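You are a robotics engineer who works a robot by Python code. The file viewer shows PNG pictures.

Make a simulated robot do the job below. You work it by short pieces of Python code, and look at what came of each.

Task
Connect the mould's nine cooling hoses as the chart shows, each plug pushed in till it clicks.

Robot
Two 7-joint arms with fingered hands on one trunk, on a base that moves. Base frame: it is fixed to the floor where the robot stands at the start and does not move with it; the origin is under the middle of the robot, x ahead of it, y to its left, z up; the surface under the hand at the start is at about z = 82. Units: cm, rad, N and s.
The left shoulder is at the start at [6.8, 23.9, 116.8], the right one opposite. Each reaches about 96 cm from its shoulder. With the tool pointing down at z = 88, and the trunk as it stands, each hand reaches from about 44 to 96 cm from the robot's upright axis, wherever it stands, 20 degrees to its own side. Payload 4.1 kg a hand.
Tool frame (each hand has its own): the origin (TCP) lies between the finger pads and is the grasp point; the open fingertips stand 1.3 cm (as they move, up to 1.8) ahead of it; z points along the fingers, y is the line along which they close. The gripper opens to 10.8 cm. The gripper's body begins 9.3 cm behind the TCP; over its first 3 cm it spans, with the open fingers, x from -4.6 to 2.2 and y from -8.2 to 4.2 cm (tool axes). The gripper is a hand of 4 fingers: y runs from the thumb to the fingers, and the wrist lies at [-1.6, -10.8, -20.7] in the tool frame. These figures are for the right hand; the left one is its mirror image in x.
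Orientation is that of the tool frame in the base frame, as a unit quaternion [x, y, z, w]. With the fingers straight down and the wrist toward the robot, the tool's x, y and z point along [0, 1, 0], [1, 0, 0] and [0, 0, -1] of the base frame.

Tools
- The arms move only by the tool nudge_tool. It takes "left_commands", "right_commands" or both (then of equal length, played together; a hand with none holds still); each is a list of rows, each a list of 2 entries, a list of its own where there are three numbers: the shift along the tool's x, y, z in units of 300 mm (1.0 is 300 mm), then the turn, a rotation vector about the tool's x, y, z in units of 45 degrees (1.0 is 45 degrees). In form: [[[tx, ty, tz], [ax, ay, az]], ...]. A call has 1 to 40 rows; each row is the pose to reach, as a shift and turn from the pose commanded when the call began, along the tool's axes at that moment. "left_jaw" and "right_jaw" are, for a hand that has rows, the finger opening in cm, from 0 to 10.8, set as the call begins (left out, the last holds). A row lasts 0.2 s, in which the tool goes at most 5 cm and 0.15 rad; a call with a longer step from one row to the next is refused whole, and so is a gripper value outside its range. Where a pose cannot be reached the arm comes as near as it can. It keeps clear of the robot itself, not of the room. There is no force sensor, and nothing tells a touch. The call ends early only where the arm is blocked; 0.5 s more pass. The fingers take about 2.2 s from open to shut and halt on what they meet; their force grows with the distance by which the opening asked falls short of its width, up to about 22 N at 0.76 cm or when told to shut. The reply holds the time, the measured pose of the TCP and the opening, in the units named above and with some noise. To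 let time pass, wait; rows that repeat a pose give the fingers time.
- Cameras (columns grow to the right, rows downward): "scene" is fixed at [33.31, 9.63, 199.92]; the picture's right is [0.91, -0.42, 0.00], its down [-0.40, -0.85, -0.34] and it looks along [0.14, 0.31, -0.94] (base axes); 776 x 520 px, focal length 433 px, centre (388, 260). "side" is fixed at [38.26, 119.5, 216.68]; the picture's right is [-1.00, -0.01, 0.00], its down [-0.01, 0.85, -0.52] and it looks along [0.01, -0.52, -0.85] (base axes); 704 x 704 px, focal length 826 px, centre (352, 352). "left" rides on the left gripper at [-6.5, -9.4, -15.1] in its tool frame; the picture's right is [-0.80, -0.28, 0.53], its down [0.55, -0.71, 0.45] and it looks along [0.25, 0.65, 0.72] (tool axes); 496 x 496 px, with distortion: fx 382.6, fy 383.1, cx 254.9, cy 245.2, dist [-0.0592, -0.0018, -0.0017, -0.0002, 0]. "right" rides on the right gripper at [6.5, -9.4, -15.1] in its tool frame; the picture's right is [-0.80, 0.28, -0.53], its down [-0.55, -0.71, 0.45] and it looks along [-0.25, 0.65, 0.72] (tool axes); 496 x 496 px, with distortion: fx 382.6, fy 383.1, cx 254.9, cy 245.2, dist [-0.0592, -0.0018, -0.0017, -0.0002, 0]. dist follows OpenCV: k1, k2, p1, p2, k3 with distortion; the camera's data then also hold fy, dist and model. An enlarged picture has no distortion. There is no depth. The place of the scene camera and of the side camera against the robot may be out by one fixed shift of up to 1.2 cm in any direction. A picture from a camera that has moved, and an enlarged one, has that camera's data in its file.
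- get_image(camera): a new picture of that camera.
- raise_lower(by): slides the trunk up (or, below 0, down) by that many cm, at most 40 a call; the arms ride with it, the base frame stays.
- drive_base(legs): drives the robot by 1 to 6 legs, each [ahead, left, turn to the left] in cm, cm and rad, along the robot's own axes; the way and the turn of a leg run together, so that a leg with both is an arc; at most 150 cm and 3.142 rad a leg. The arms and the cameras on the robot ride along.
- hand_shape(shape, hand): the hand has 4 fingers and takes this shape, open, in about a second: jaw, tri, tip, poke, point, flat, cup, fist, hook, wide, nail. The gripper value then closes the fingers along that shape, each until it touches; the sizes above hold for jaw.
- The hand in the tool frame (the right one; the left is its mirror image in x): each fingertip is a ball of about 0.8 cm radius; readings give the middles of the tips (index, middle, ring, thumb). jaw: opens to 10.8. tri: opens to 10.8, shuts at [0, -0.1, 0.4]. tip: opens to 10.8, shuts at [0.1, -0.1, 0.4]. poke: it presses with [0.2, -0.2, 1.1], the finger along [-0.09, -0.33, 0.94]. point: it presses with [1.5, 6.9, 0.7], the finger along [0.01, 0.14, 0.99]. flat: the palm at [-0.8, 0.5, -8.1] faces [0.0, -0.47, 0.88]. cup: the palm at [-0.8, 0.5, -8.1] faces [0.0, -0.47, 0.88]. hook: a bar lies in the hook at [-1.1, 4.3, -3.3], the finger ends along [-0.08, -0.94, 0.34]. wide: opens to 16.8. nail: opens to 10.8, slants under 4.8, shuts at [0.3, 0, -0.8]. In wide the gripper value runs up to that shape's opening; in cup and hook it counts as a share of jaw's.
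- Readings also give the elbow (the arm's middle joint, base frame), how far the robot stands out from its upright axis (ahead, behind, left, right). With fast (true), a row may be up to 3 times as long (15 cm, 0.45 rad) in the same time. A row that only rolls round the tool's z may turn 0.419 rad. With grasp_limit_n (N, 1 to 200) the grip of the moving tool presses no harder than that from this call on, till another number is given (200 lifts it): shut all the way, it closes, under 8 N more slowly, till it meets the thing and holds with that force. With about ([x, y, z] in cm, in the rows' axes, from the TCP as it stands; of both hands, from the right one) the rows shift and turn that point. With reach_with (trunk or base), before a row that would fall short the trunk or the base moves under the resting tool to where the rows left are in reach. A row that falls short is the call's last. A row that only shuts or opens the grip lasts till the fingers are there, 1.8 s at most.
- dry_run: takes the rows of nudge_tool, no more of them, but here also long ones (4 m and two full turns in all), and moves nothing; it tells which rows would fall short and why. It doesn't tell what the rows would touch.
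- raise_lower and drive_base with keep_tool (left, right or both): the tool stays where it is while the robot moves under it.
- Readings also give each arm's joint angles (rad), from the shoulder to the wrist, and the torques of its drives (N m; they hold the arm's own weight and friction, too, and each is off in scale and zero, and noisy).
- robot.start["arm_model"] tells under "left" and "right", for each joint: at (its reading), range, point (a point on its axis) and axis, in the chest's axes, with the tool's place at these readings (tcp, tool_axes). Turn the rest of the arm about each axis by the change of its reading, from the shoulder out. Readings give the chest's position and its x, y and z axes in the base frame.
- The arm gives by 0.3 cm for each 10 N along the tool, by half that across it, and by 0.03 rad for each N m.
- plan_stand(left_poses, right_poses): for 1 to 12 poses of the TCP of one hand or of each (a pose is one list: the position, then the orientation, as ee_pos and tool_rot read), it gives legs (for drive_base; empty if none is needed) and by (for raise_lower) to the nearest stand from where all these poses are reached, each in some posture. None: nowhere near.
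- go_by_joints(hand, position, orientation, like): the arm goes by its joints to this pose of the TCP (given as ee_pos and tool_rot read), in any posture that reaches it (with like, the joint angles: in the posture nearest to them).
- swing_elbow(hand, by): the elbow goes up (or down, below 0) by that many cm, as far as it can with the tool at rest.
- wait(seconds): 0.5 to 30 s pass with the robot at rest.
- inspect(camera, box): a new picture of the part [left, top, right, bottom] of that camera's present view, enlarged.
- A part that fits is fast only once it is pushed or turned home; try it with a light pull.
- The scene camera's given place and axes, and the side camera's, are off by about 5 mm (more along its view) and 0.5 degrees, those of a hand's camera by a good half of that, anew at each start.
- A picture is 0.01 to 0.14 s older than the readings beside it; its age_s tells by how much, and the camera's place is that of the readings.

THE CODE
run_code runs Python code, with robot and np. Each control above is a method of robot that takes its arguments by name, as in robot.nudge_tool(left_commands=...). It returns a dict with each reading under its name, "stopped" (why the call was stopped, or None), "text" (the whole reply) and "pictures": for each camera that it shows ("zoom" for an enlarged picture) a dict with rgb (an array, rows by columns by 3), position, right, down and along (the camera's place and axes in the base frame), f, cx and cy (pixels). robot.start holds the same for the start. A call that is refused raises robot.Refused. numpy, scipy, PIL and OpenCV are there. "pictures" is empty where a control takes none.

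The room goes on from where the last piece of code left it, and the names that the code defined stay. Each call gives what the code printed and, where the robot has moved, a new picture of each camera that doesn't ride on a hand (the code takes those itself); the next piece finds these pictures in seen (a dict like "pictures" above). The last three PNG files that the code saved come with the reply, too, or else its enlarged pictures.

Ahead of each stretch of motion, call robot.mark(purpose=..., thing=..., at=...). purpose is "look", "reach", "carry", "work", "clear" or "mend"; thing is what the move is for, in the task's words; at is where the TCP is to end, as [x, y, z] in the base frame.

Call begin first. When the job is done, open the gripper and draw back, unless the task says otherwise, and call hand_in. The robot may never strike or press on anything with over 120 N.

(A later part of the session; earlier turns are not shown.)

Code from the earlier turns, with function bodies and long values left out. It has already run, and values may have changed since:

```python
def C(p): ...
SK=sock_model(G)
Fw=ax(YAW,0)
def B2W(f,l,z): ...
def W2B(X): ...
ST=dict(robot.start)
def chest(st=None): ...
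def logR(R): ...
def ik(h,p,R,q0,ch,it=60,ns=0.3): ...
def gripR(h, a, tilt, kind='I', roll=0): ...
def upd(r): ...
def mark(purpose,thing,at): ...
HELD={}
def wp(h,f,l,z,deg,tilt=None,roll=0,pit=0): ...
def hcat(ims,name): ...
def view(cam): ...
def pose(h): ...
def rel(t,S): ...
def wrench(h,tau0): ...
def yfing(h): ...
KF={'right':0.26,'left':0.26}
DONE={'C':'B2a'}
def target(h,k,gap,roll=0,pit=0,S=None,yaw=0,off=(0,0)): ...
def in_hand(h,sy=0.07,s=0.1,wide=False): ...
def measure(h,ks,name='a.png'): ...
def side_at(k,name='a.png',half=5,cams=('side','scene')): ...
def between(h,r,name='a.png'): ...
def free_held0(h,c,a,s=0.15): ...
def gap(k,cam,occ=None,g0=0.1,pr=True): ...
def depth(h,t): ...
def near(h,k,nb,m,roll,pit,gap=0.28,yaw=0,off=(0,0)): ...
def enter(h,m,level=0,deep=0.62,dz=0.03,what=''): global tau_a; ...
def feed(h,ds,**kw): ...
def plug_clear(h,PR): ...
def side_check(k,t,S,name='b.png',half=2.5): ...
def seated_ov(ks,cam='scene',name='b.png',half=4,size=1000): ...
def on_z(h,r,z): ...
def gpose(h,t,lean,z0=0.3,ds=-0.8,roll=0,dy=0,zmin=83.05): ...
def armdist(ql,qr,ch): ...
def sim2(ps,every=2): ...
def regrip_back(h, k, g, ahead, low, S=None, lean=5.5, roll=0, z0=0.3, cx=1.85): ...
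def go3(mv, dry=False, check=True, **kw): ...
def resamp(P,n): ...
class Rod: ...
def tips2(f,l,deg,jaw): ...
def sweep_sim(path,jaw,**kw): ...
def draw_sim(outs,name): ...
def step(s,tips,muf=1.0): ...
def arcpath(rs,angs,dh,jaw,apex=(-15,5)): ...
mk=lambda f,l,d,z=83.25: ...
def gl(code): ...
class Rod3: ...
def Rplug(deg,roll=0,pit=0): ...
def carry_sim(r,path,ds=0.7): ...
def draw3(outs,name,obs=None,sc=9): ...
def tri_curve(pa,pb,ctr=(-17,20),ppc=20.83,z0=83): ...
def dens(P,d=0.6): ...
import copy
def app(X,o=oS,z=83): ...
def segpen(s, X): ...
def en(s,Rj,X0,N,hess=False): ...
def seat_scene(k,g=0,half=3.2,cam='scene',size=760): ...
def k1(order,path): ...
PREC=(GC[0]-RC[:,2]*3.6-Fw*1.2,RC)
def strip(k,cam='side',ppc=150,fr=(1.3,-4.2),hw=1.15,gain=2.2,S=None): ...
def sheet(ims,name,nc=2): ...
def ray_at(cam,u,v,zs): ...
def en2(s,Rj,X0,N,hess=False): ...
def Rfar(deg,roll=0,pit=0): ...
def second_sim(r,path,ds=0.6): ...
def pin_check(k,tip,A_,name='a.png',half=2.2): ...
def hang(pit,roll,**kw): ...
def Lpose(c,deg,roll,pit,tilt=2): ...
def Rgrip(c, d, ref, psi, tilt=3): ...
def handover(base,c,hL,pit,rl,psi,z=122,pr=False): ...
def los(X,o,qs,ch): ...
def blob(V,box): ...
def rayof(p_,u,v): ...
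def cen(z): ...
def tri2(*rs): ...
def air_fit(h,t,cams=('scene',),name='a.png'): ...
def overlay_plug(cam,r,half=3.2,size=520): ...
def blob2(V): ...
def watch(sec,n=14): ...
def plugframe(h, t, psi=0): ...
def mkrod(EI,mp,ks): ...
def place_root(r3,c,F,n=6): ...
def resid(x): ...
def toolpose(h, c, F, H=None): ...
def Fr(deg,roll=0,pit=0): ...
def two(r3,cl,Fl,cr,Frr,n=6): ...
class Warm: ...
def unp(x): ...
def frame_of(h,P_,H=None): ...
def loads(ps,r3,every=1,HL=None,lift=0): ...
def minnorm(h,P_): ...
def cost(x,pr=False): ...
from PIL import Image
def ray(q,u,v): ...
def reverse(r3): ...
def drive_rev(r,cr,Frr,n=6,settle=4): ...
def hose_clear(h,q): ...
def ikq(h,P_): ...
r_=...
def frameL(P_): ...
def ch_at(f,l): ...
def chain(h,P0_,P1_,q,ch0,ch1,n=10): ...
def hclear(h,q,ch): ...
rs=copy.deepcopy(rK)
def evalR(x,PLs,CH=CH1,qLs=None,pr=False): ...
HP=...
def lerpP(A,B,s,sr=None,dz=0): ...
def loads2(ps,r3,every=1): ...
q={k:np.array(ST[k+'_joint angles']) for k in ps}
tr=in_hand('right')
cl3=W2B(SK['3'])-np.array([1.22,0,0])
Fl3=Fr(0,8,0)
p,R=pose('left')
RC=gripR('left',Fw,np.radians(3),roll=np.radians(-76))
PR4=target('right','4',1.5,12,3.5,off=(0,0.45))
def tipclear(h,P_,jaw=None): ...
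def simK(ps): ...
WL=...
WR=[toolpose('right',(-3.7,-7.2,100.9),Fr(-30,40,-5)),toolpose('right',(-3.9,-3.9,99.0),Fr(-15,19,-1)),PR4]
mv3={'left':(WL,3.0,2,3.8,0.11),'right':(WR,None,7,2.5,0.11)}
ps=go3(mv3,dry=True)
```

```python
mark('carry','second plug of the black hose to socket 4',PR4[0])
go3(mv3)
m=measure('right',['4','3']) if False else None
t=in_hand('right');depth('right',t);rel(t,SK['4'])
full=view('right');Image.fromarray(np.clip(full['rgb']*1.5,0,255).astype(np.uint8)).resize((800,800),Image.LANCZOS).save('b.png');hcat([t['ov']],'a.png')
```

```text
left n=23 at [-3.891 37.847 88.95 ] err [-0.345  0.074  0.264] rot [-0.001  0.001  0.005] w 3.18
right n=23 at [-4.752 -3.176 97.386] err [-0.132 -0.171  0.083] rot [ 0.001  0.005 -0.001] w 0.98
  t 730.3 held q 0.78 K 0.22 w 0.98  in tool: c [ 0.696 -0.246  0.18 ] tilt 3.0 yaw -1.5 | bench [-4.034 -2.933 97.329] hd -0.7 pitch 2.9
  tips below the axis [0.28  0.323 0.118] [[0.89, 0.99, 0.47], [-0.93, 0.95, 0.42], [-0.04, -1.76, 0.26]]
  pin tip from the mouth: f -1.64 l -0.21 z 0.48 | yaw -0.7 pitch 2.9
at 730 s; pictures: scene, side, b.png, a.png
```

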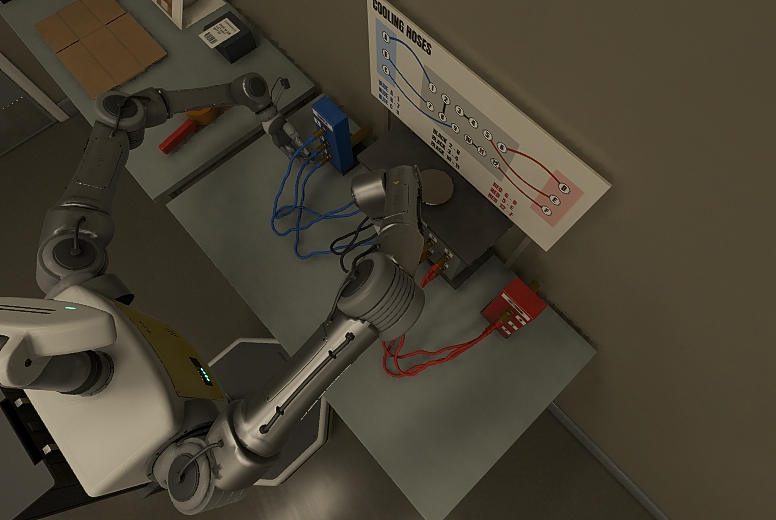

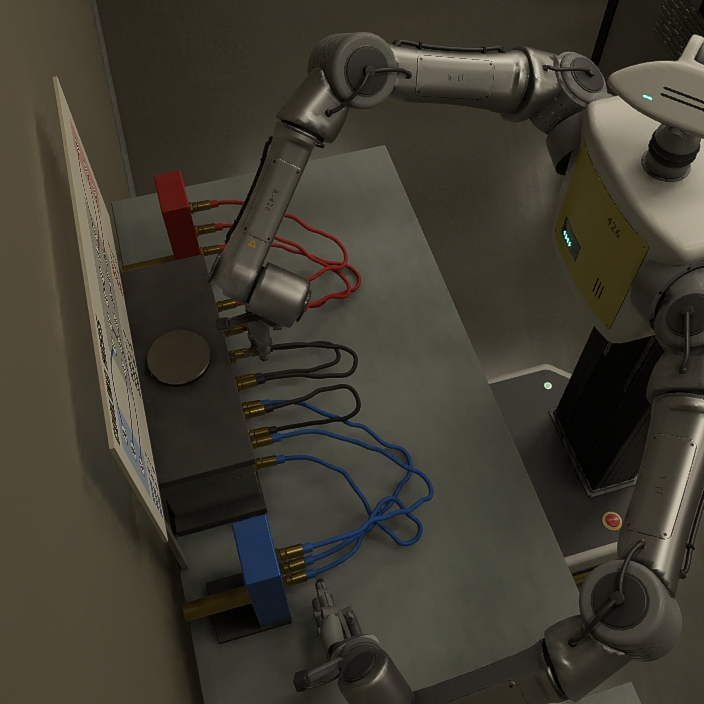

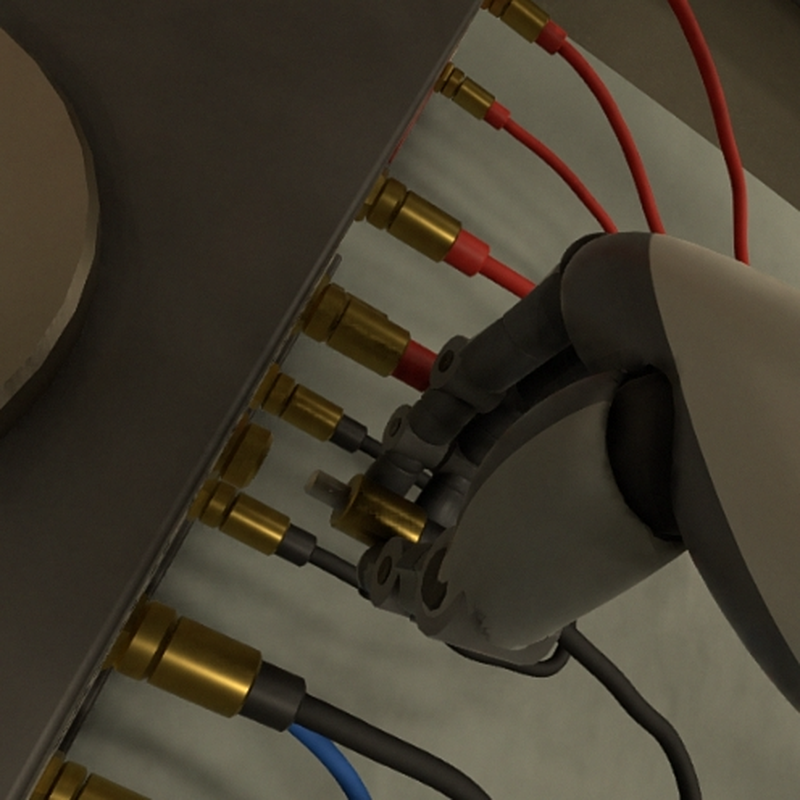

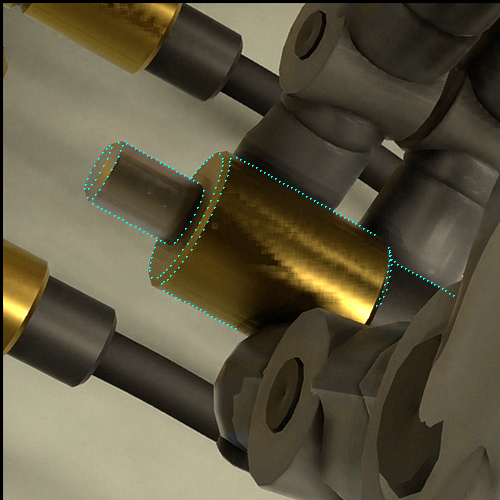

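```python
m=measure('right',['4','3'],name='c.png');m_far=m
m=near('right','4','3',m,12,4.0)
pin_check('4',m['tip'],m['t']['a'],name='b.png')
```

```text
sock ['4', '3'] d(f,l,z) [-0.214 -0.137 -0.043]  q 0.81
  t 730.3 held q 0.79 K 0.23 w 0.98  in tool: c [ 0.691 -0.238  0.194] tilt 3.0 yaw -1.5 | bench [-4.038 -2.938 97.313] hd -0.8 pitch 2.8
  pin tip from the mouth: f -1.43 l -0.08 z 0.50 | yaw -0.8 pitch 2.8
right n=1 at [-3.637 -2.924 96.863] err [-0.037  0.214  0.043] rot [-0.001 -0.     0.   ] w 0.98
  sock ['4', '3'] d(f,l,z) [-0.278  0.1   -0.005]  q 0.74
  t 731.2 held q 0.80 K 0.23 w 0.98  in tool: c [ 0.691 -0.239  0.2  ] tilt 3.3 yaw -1.5 | bench [-2.924 -2.673 96.798] hd 0.1 pitch 3.7
  pin tip from the mouth: f -0.25 l -0.02 z -0.01 | yaw 0.1 pitch 3.7
  tips below the axis [0.259 0.313 0.102] [[0.89, 0.99, 0.47], [-0.93, 0.95, 0.42], [-0.04, -1.76, 0.26]]
side px per cm f,l,z [[-167.0, 41.0], [36.0, 140.0], [-20.0, -89.0]]
scene px per cm f,l,z [[123.0, -106.0], [-117.0, -116.0], [10.0, -68.0]]
at 731 s; pictures: scene, side, c.png, a.png, b.png
```

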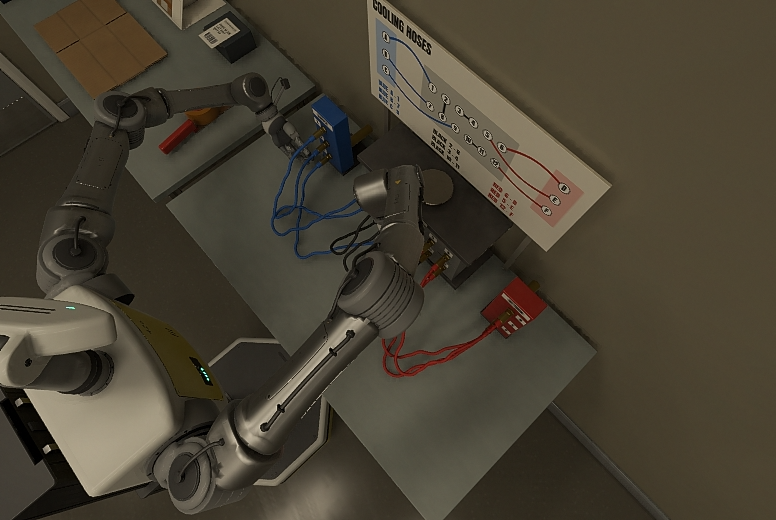

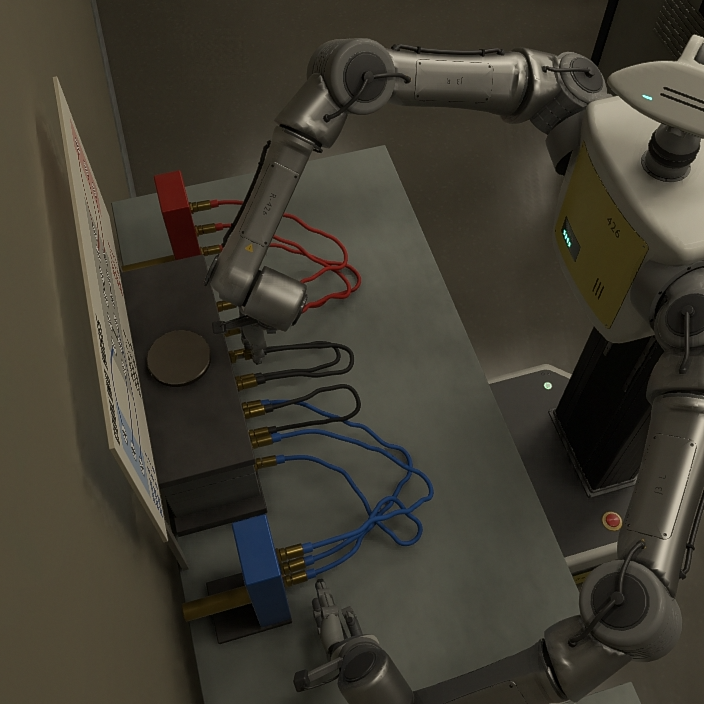

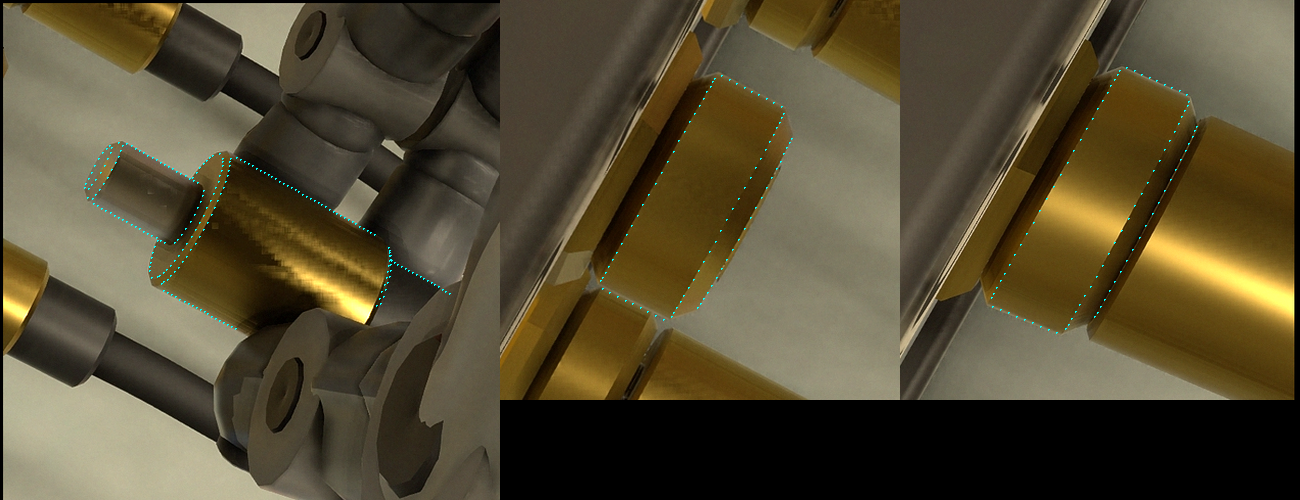

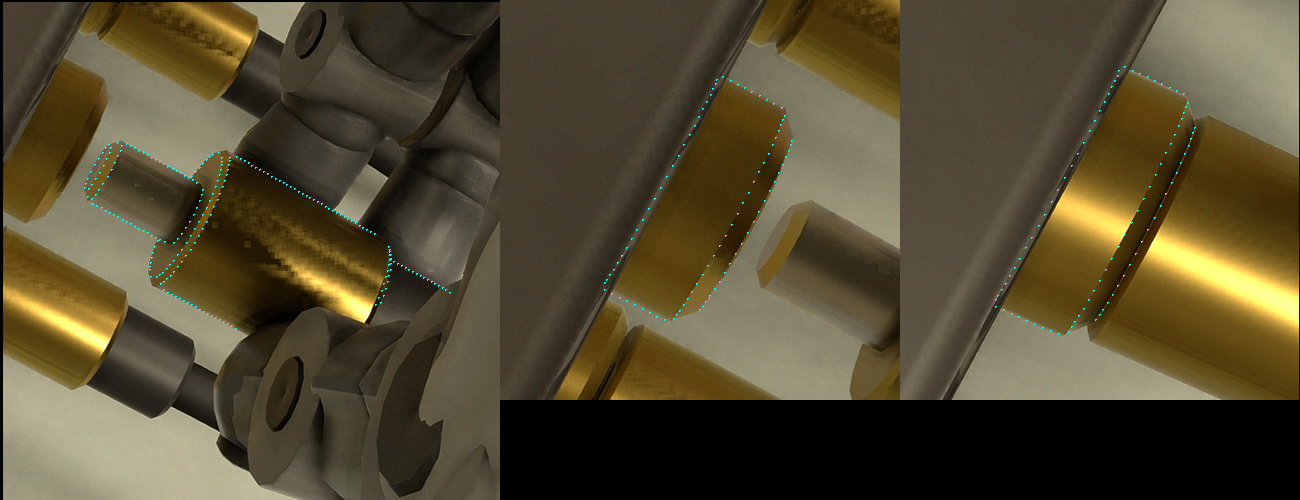

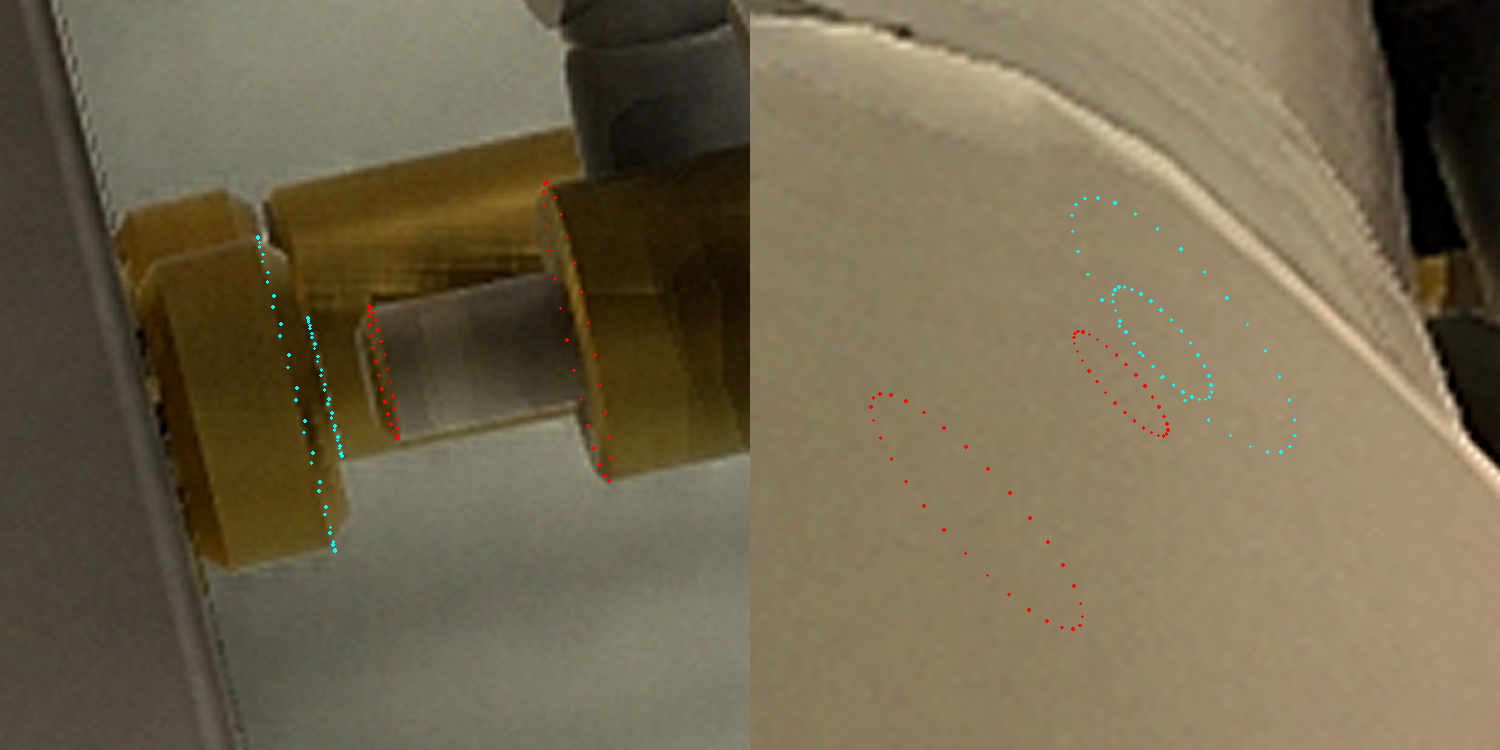

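```python
enter('right',m,level=2,dz=0.02,what='black plug into socket 4')
t=in_hand('right');rel(t,m['S']);side_at('4',name='b.png',half=3.5,cams=('side',));hcat([t['ov']],'a.png')
```

```text
feed: asked [0.87  0.018 0.141] went [0.781 0.    0.078] force change [ 3.4 -0.5 -0.4] total [ 3.4 -0.5 -0.4] w 0.98
  t 732.3 held q 0.67 K 0.25 w 0.98  in tool: c [ 0.653 -0.22   0.227] tilt 1.5 yaw -1.9 | bench [-2.153 -2.709 96.749] hd 0.1 pitch 3.6
  pin tip from the mouth: f 0.52 l -0.05 z -0.07 | yaw 0.1 pitch 3.6
at 732 s; pictures: scene, side, b.png, a.png
```

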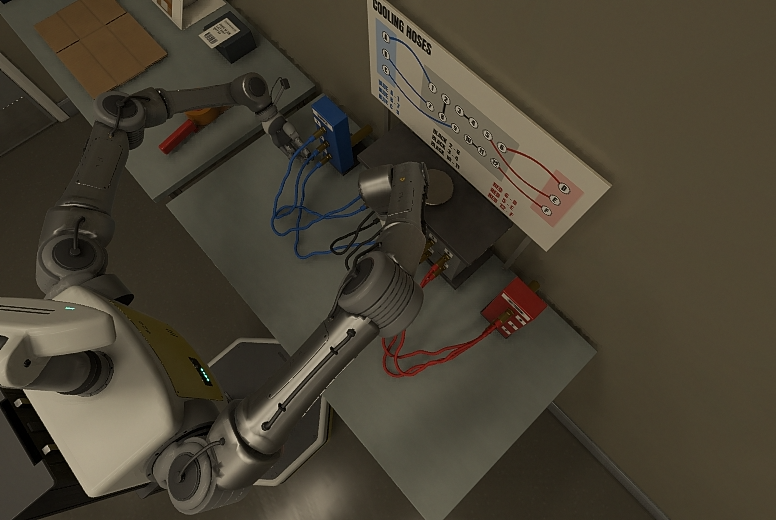

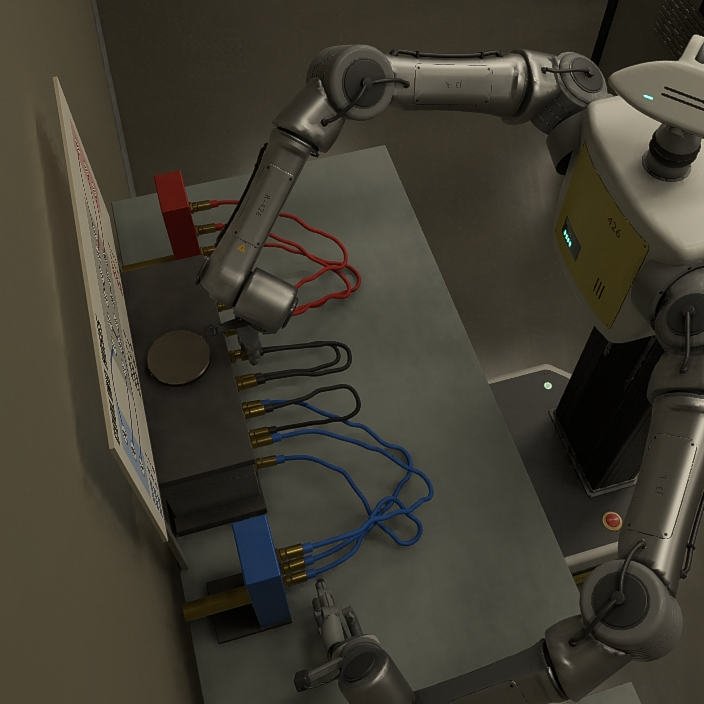

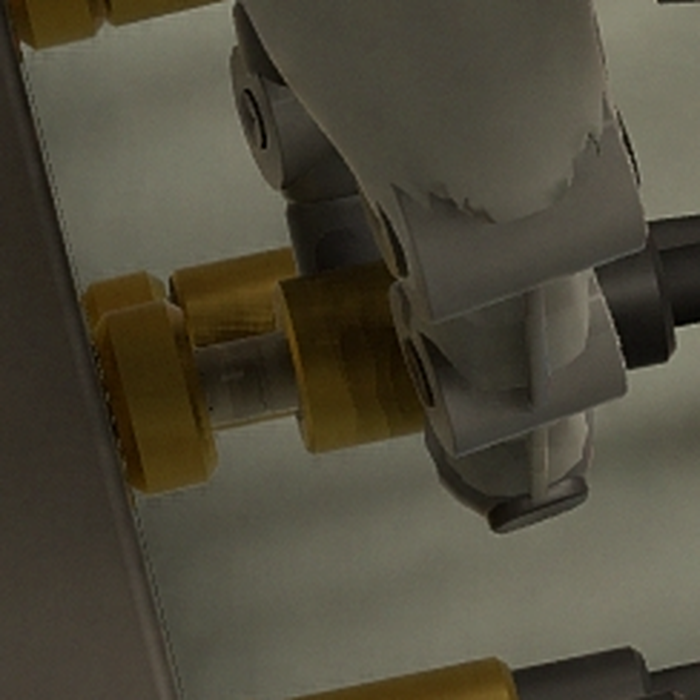

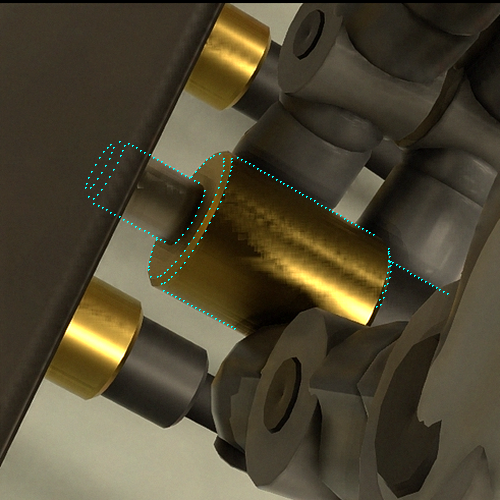

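```python
feed('right',[(0.4,0,0,.7),(0.8,0,0,1.3),(1.15,0,0,1.5),(1.45,0,0,1.5)])
g0=gap('4','side');s_a=strip('4');sheet([s_a,strip('3')],'a.png');side_at('4',name='b.png',half=3.5,cams=('side',))
```

```text
feed: asked [ 1.45 -0.    0.08] went [ 0.935 -0.035  0.08 ] force change [12.4  1.6 -0.6] total [15.8  0.9 -0.9] w 1.06
t 734 4 by side: gap 0.246 yaw -4.9 pitch -0.4 (q 0.53 0.41)
at 734 s; pictures: scene, side, a.png, b.png
```

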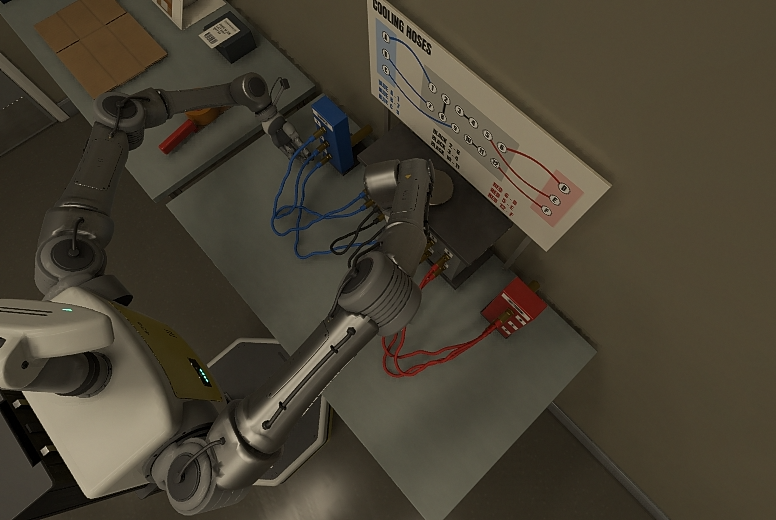

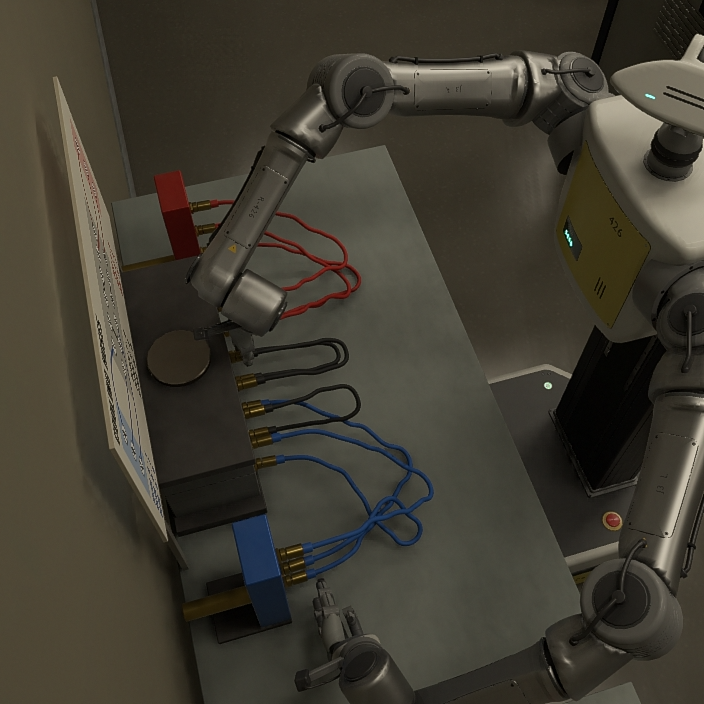

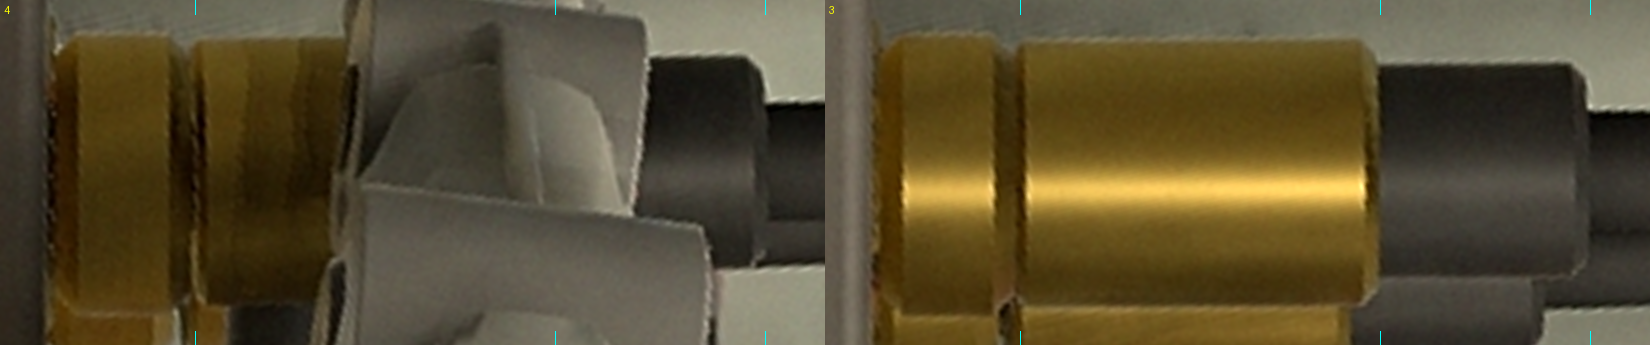

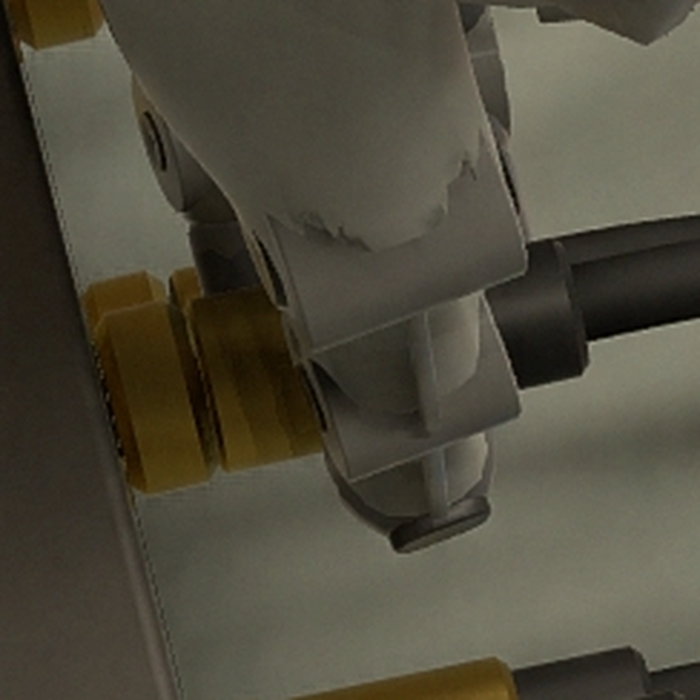

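```python
mark('work','light pull on the black plug in socket 4',pose('right')[0]-Fw*0.5)
feed('right',[(-0.5,0,0),(-1.05,0,0)])
s_b=strip('4');sheet([s_a,s_b],'a.png',nc=1)
```

```text
feed: asked [-1.05 -0.    0.  ] went [-0.114 -0.052  0.032] force change [-22.3  -1.    3. ] total [-6.6  0.1  1.9] w 1.05
at 734 s; pictures: scene, side, a.png
```

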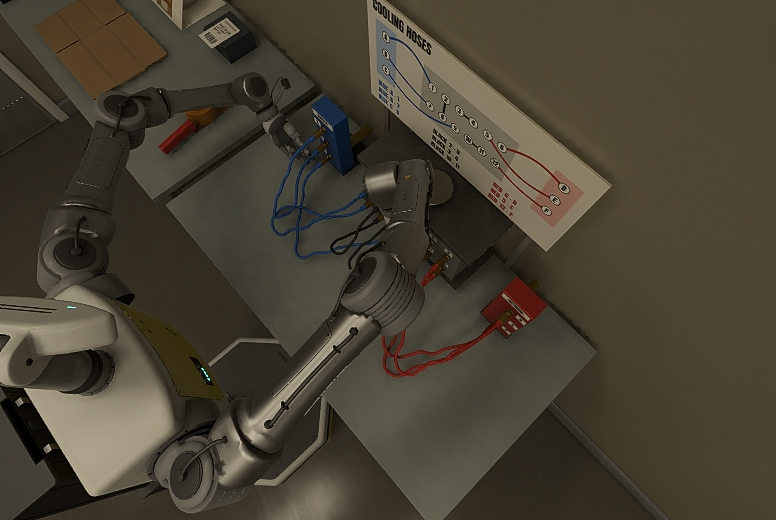

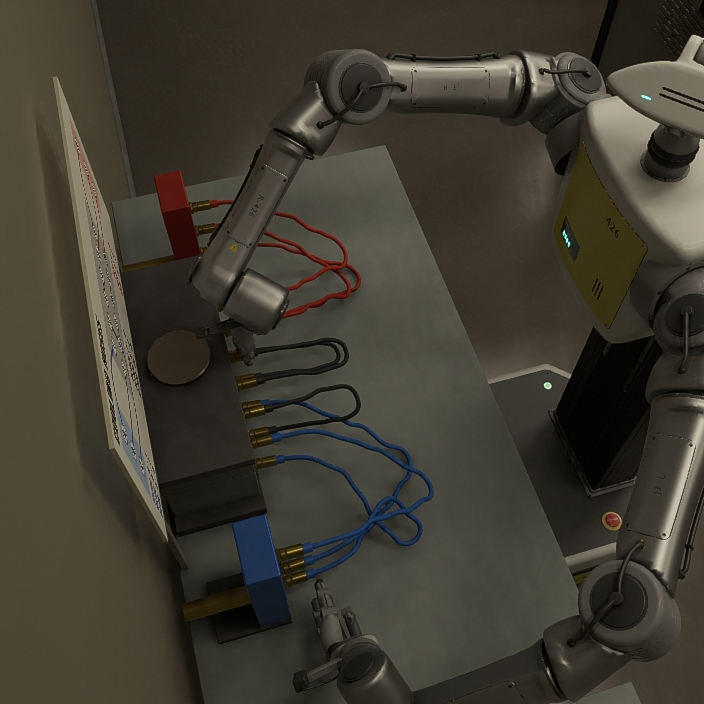

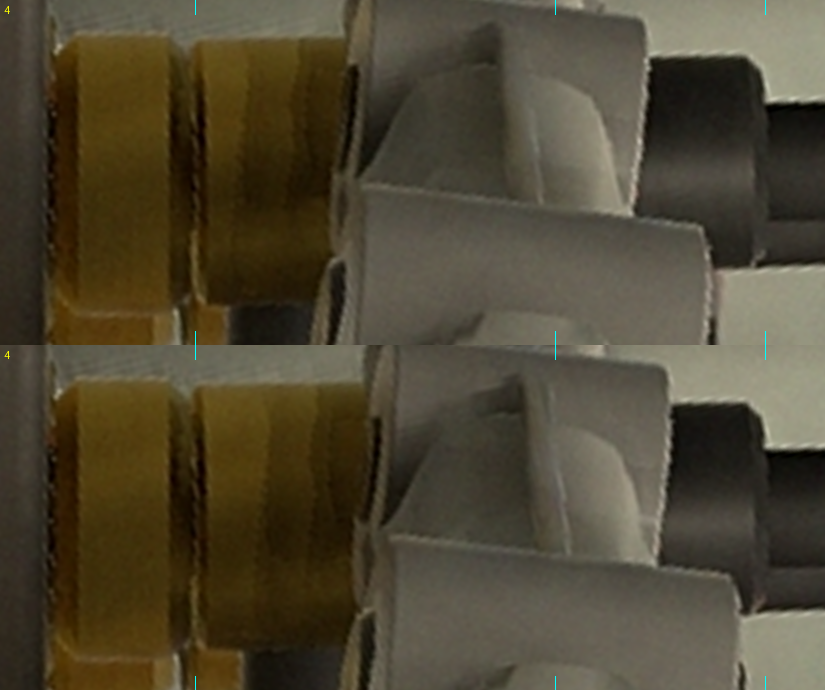

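```python
DONE['4']='K1 right'
fC=free_held0('left',SK['C']-Fw*1.24,Fw.copy());hcat([fC['ov']],'a.png');print(W2B(fC['c'])-W2B(SK['C']),ST['left_fingertips'],ST['left_gripper_width'])
sC0=strip('C');sheet([sC0,strip('B'),strip('A'),strip('9')],'b.png')
gC=fC['c']-Fw*0.68-RC@np.array([0,-0.12,0.38]);print(W2B(gC),W2B(pose('left')[0]))
p,R=pose('right')
WR=[(p-R[:,2]*2.5-Fw*1.2,R),(B2W(-7,-6,105),R),wp('right',-22,-17,110,0,roll=30),wp('right',-33,-22,110,0,roll=35)]
WL=[(gC-RC[:,2]*1.5,RC),(gC,RC)]
mv3={'right':(WR,2.8,2,3.8,0.11),'left':(WL,None,9,1.2,0.11)}
ps=go3(mv3,dry=True);sim2(ps,2)
q={k:np.array(ST[k+'_joint angles']) for k in ps};o=[]
for i in range(len(ps['left'])):
    for k in ps: q[k]=ik(k,*ps[k][i],q[k],chest(),30,ns=0)[0]
    o.append((hclear('left',q['left'],chest())[0],hclear('right',q['right'],chest())[0],tipclear('right',ps['right'][i],2.8),q['right'][5].round(2)))
print(np.array(o).T)
```

```text
free q 0.78 w 3.18  in tool: c [-2.394 -0.206  4.15 ] tilt -0.3 yaw -2.5 | bench [-1.162 33.989 88.028] hd 2.7 pitch 3.1
[-1.166 -0.045  0.068] [[-0.95, 2.25, 0.35], [0.97, 2.18, 0.41], [2.71, -0.85, -5.98], [0.07, -2.39, 0.35]] 3.18
[-1.862 34.386 88.004] [-3.777 37.933 88.803]
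15 rows: every row is in reach
left fingertips at the last pose, as now bent (base frame): [[46.4, 81.9, 85.7], [44.5, 81.2, 85.8], [41.0, 85.7, 90.2], [45.6, 80.5, 90.2]]
right fingertips at the last pose, as now bent (base frame): [[33.1, 18.0, 109.3], [31.2, 17.7, 109.2], [29.5, 14.0, 115.8], [31.6, 19.9, 110.9]]
0  right [-2.1 -3.  97. ] e0.00 mg0.38 hand:('s5', 0.8) left [-3.8 37.9 88.8] e0.00 mg0.87 hand:('bench', 2.6) (36.3, 'wrist', 'wrist')
2  right [-2.8 -3.2 98.3] e0.00 mg0.38 hand:('plate', 1.7) left [-3.8 37.9 88.8] e0.00 mg0.87 hand:('bench', 2.6) (36.9, 'wrist', 'wrist')
4  right [ -5.9  -5.2 103.8] e0.00 mg0.39 hand:('plate', 5.0) left [-3.8 37.9 88.8] e0.00 mg0.87 hand:('bench', 2.6) (40.7, 'wrist', 'wrist')
6  right [-11.   -9.1 107.3] e0.00 mg0.40 hand:('plate', 11.1) left [-3.8 37.9 88.8] e0.00 mg0.87 hand:('bench', 2.6) (48.7, 'wrist', 'wrist')
8  right [-16.7 -13.5 109.3] e0.00 mg0.38 hand:('plate', 16.9) left [-3.8 37.9 88.8] e0.00 mg0.87 hand:('bench', 2.6) (57.4, 'wrist', 'wrist')
10  right [-22.9 -17.5 110. ] e0.00 mg0.34 hand:('plate', 22.9) left [-2.8 37.2 88.7] e0.00 mg0.86 hand:('bench', 2.5) (63.7, 'elbow', 'wrist')
12  right [-29.5 -20.6 110. ] e0.00 mg0.20 hand:('bench', 27.7) left [-1.9 35.4 88.3] e0.00 mg0.88 hand:('supply', 1.0) (66.7, 'elbow', 'wrist')
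14  right [-33. -22. 110.] e0.00 mg0.11 hand:('bench', 27.6) left [-1.9 34.4 88. ] e0.00 mg0.90 hand:('supply', 1.0) (68.5, 'elbow', 'wrist')
[[ 8.1   8.1   8.1   8.1   8.1   8.1   8.1   8.1   8.1   7.9   7.4   6.7   5.8   5.2   4.9 ]
 [ 1.4   1.4   2.6   4.7   7.7  10.3  12.1  13.6  15.1  17.1  18.8  20.4  21.9  22.9  23.3 ]
 [ 1.6   1.6   1.3   2.    4.5   7.    9.1  10.6  12.2  14.1  15.8  17.5  19.1  20.2  20.7 ]
 [ 1.32  1.32  1.33  1.34  1.36  1.33  1.27  1.23  1.19  1.16  1.14  1.15  1.18  1.21  1.24]]
at 734 s; pictures: scene, side, a.png, b.png
```

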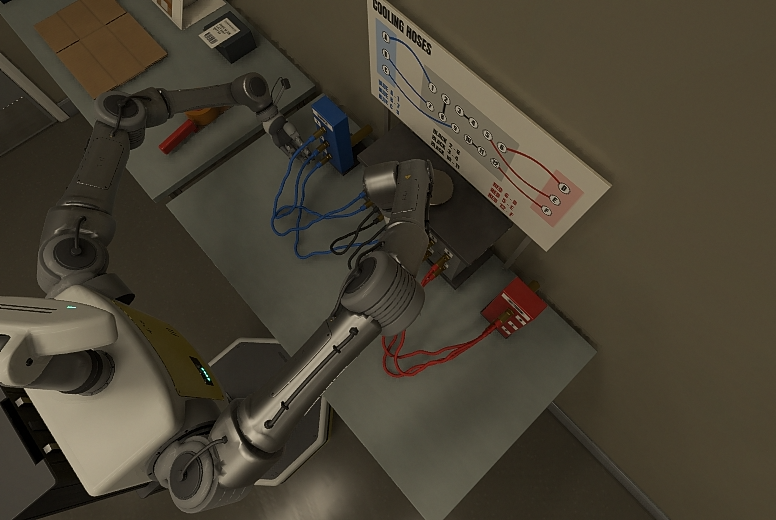

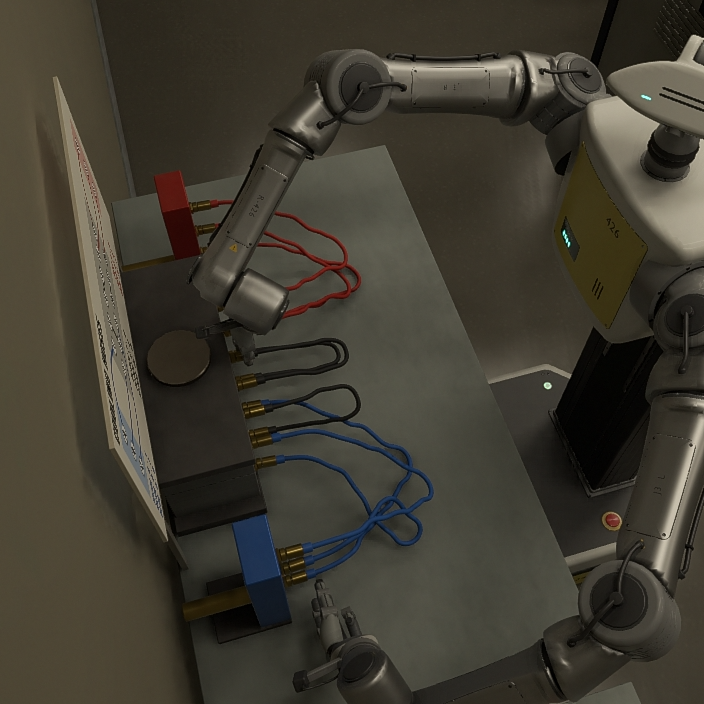

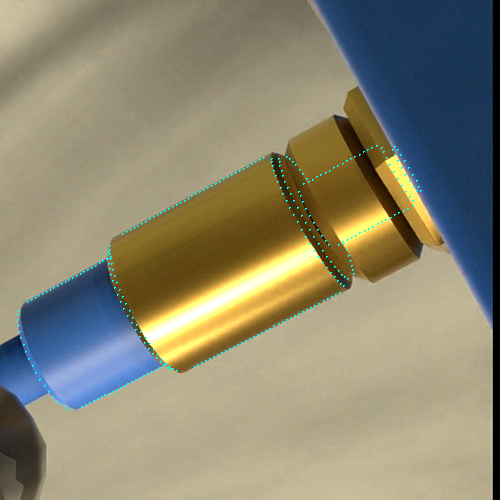

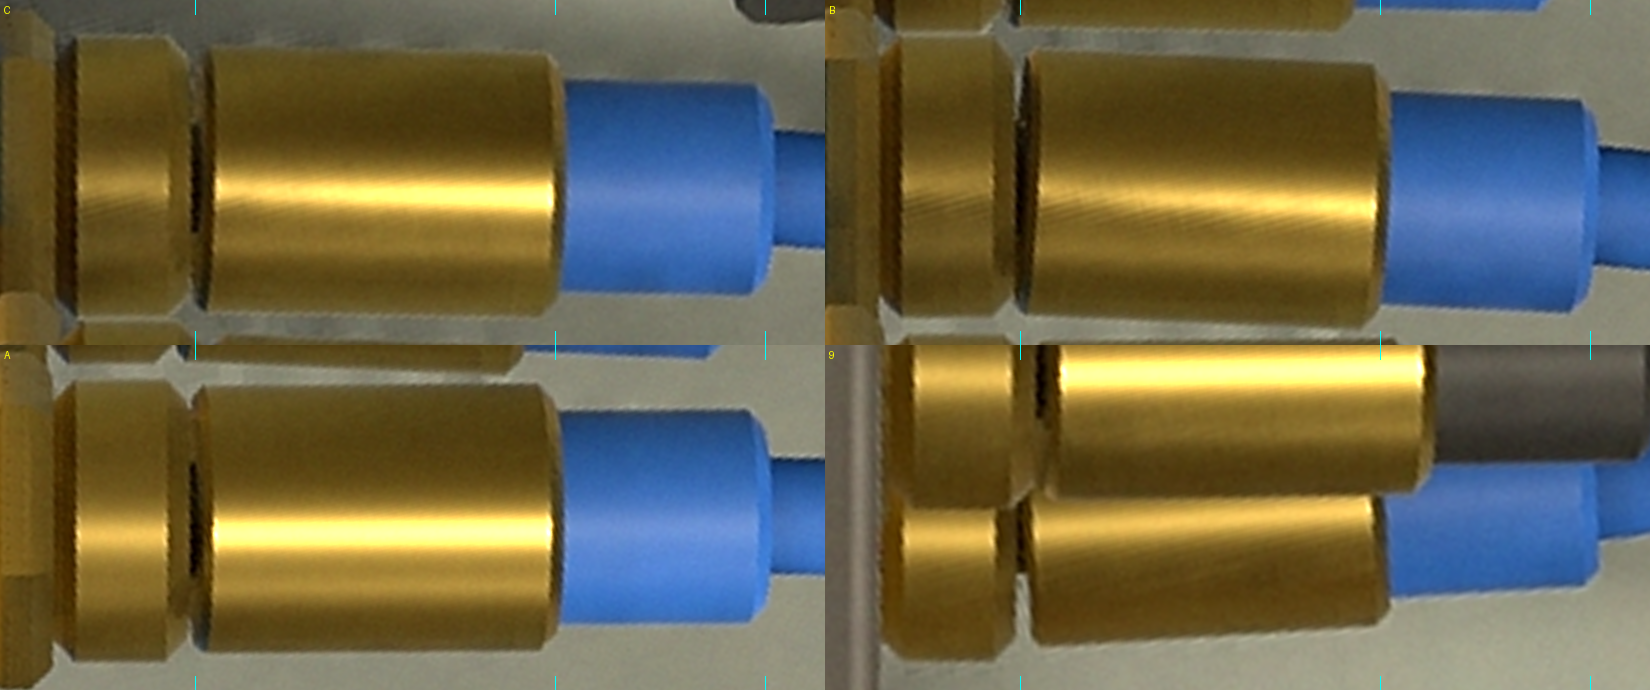

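```python
WR=[(p-R[:,2]*2.5-Fw*1.2,R),(B2W(-7,-6,105),R),wp('right',-26,-20,110,0,roll=32)]
mv3={'right':(WR,2.8,2,3.8,0.11),'left':(WL,None,5,1.2,0.11)}
mark('reach','blue plug in socket C, to check it',gC)
tau0=np.array(ST['left_joint torques'])
go3(mv3)
fC=between('left',dict(c=SK['C']-Fw*1.24,a=Fw.copy()));print(ST['left_fingertips'])
sheet([strip('4'),strip('3')],'b.png')
```

```text
right n=14 at [-26.225 -19.914 110.145] err [-0.225  0.086  0.145] rot [-0.005 -0.001  0.003] w 2.84
left n=14 at [-1.869 34.281 88.167] err [-0.007 -0.105  0.163] rot [ 0.    -0.     0.003] w 3.18
  free q 0.67 w 3.18  in tool: c [-0.847  0.106  0.44 ] tilt 1.7 yaw -1.6 | bench [-1.    33.926 87.968] hd 1.0 pitch 1.9
  axis at the thumb (y,z) [0.13  0.414] s -0.85 tips below the axis (index, middle, thumb) [-0.093  0.025 -0.062] tips y [ 2.25  2.18 -2.39]
[[-0.95, 2.25, 0.35], [0.97, 2.18, 0.41], [2.71, -0.85, -5.98], [0.07, -2.39, 0.35]]
at 739 s; pictures: scene, side, a.png, b.png
```

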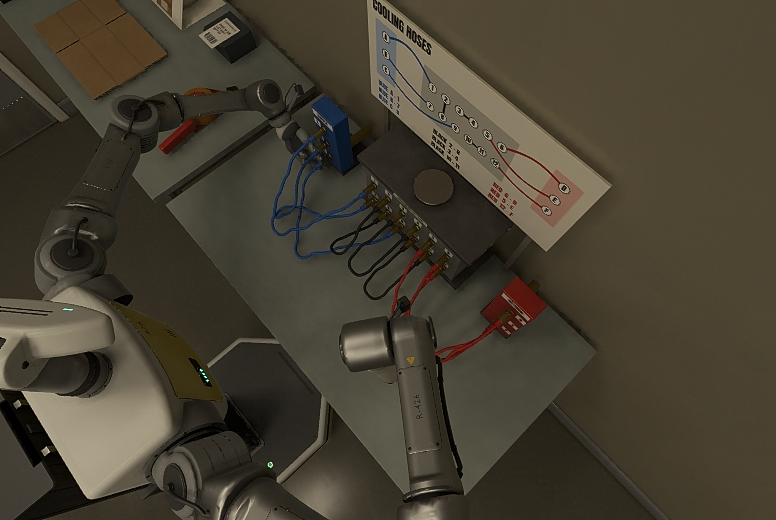

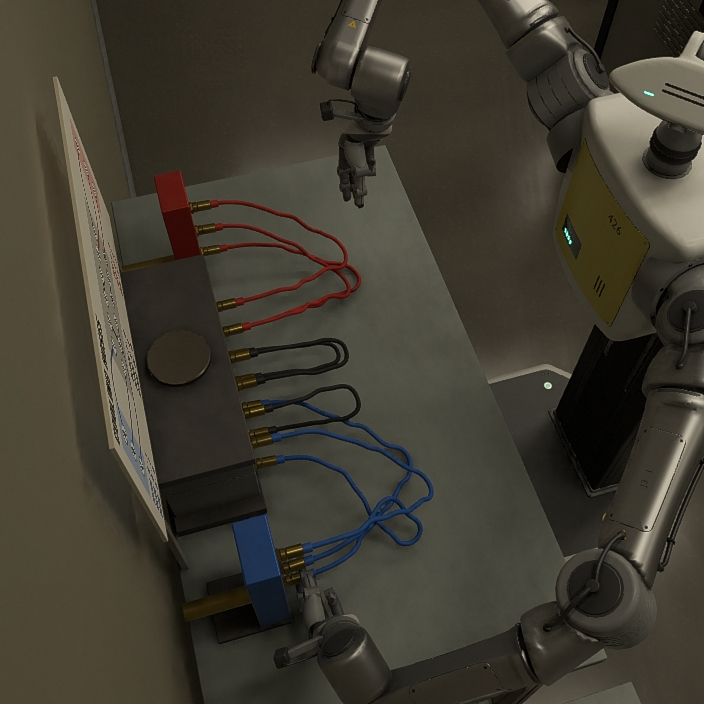

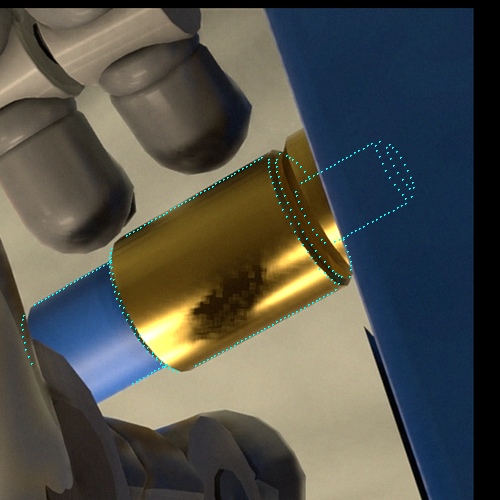

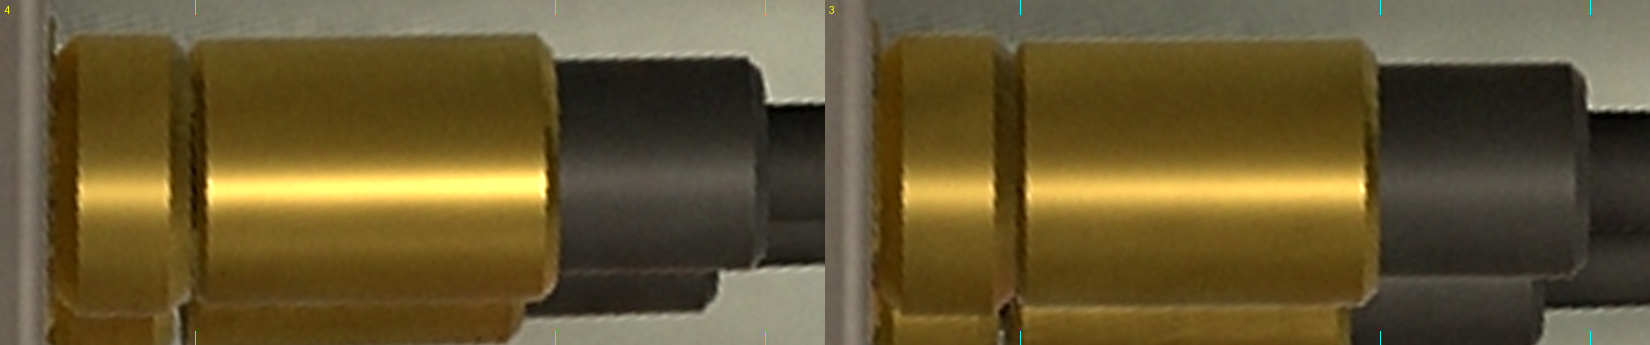

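```python
tau_a=np.array(ST['left_joint torques'])
mark('work','light pull on the blue plug in socket C',pose('left')[0])
row=[[-0.15/30,0.2/30,0.02/30],[0,0,0]]
upd(robot.nudge_tool(left_commands=[row]*4,left_jaw=0));print(wrench('left',tau_a).round(1),ST['left_fingertips'],ST['left_gripper_width'])
ct,at=fC['H'];y0,x0=yfing('left');HELD['left']=(np.array([ct[0]+0.15,y0+KF['left'],ct[2]]),at)
t=in_hand('left',s=0.12);depth('left',t);sC1=strip('C');hcat([t['ov']],'a.png');sheet([sC0,sC1],'b.png',nc=1)
```

```text
[1.8 0.9 0. ] [[-0.88, 1.23, 0.45], [0.89, 1.07, 0.38], [2.7, -0.7, -6.24], [-0.01, -1.49, 0.33]] 0.91
  t 740.3 held q 0.56 K 0.01 w 0.91  in tool: c [-0.761 -0.226  0.202] tilt 3.3 yaw 0.4 | bench [-1.036 33.967 88.198] hd 0.0 pitch -0.4
  tips below the axis [0.241 0.272 0.171] [[-0.88, 1.23, 0.45], [0.89, 1.07, 0.38], [-0.01, -1.49, 0.33]]
at 740 s; pictures: scene, side, a.png, b.png
```

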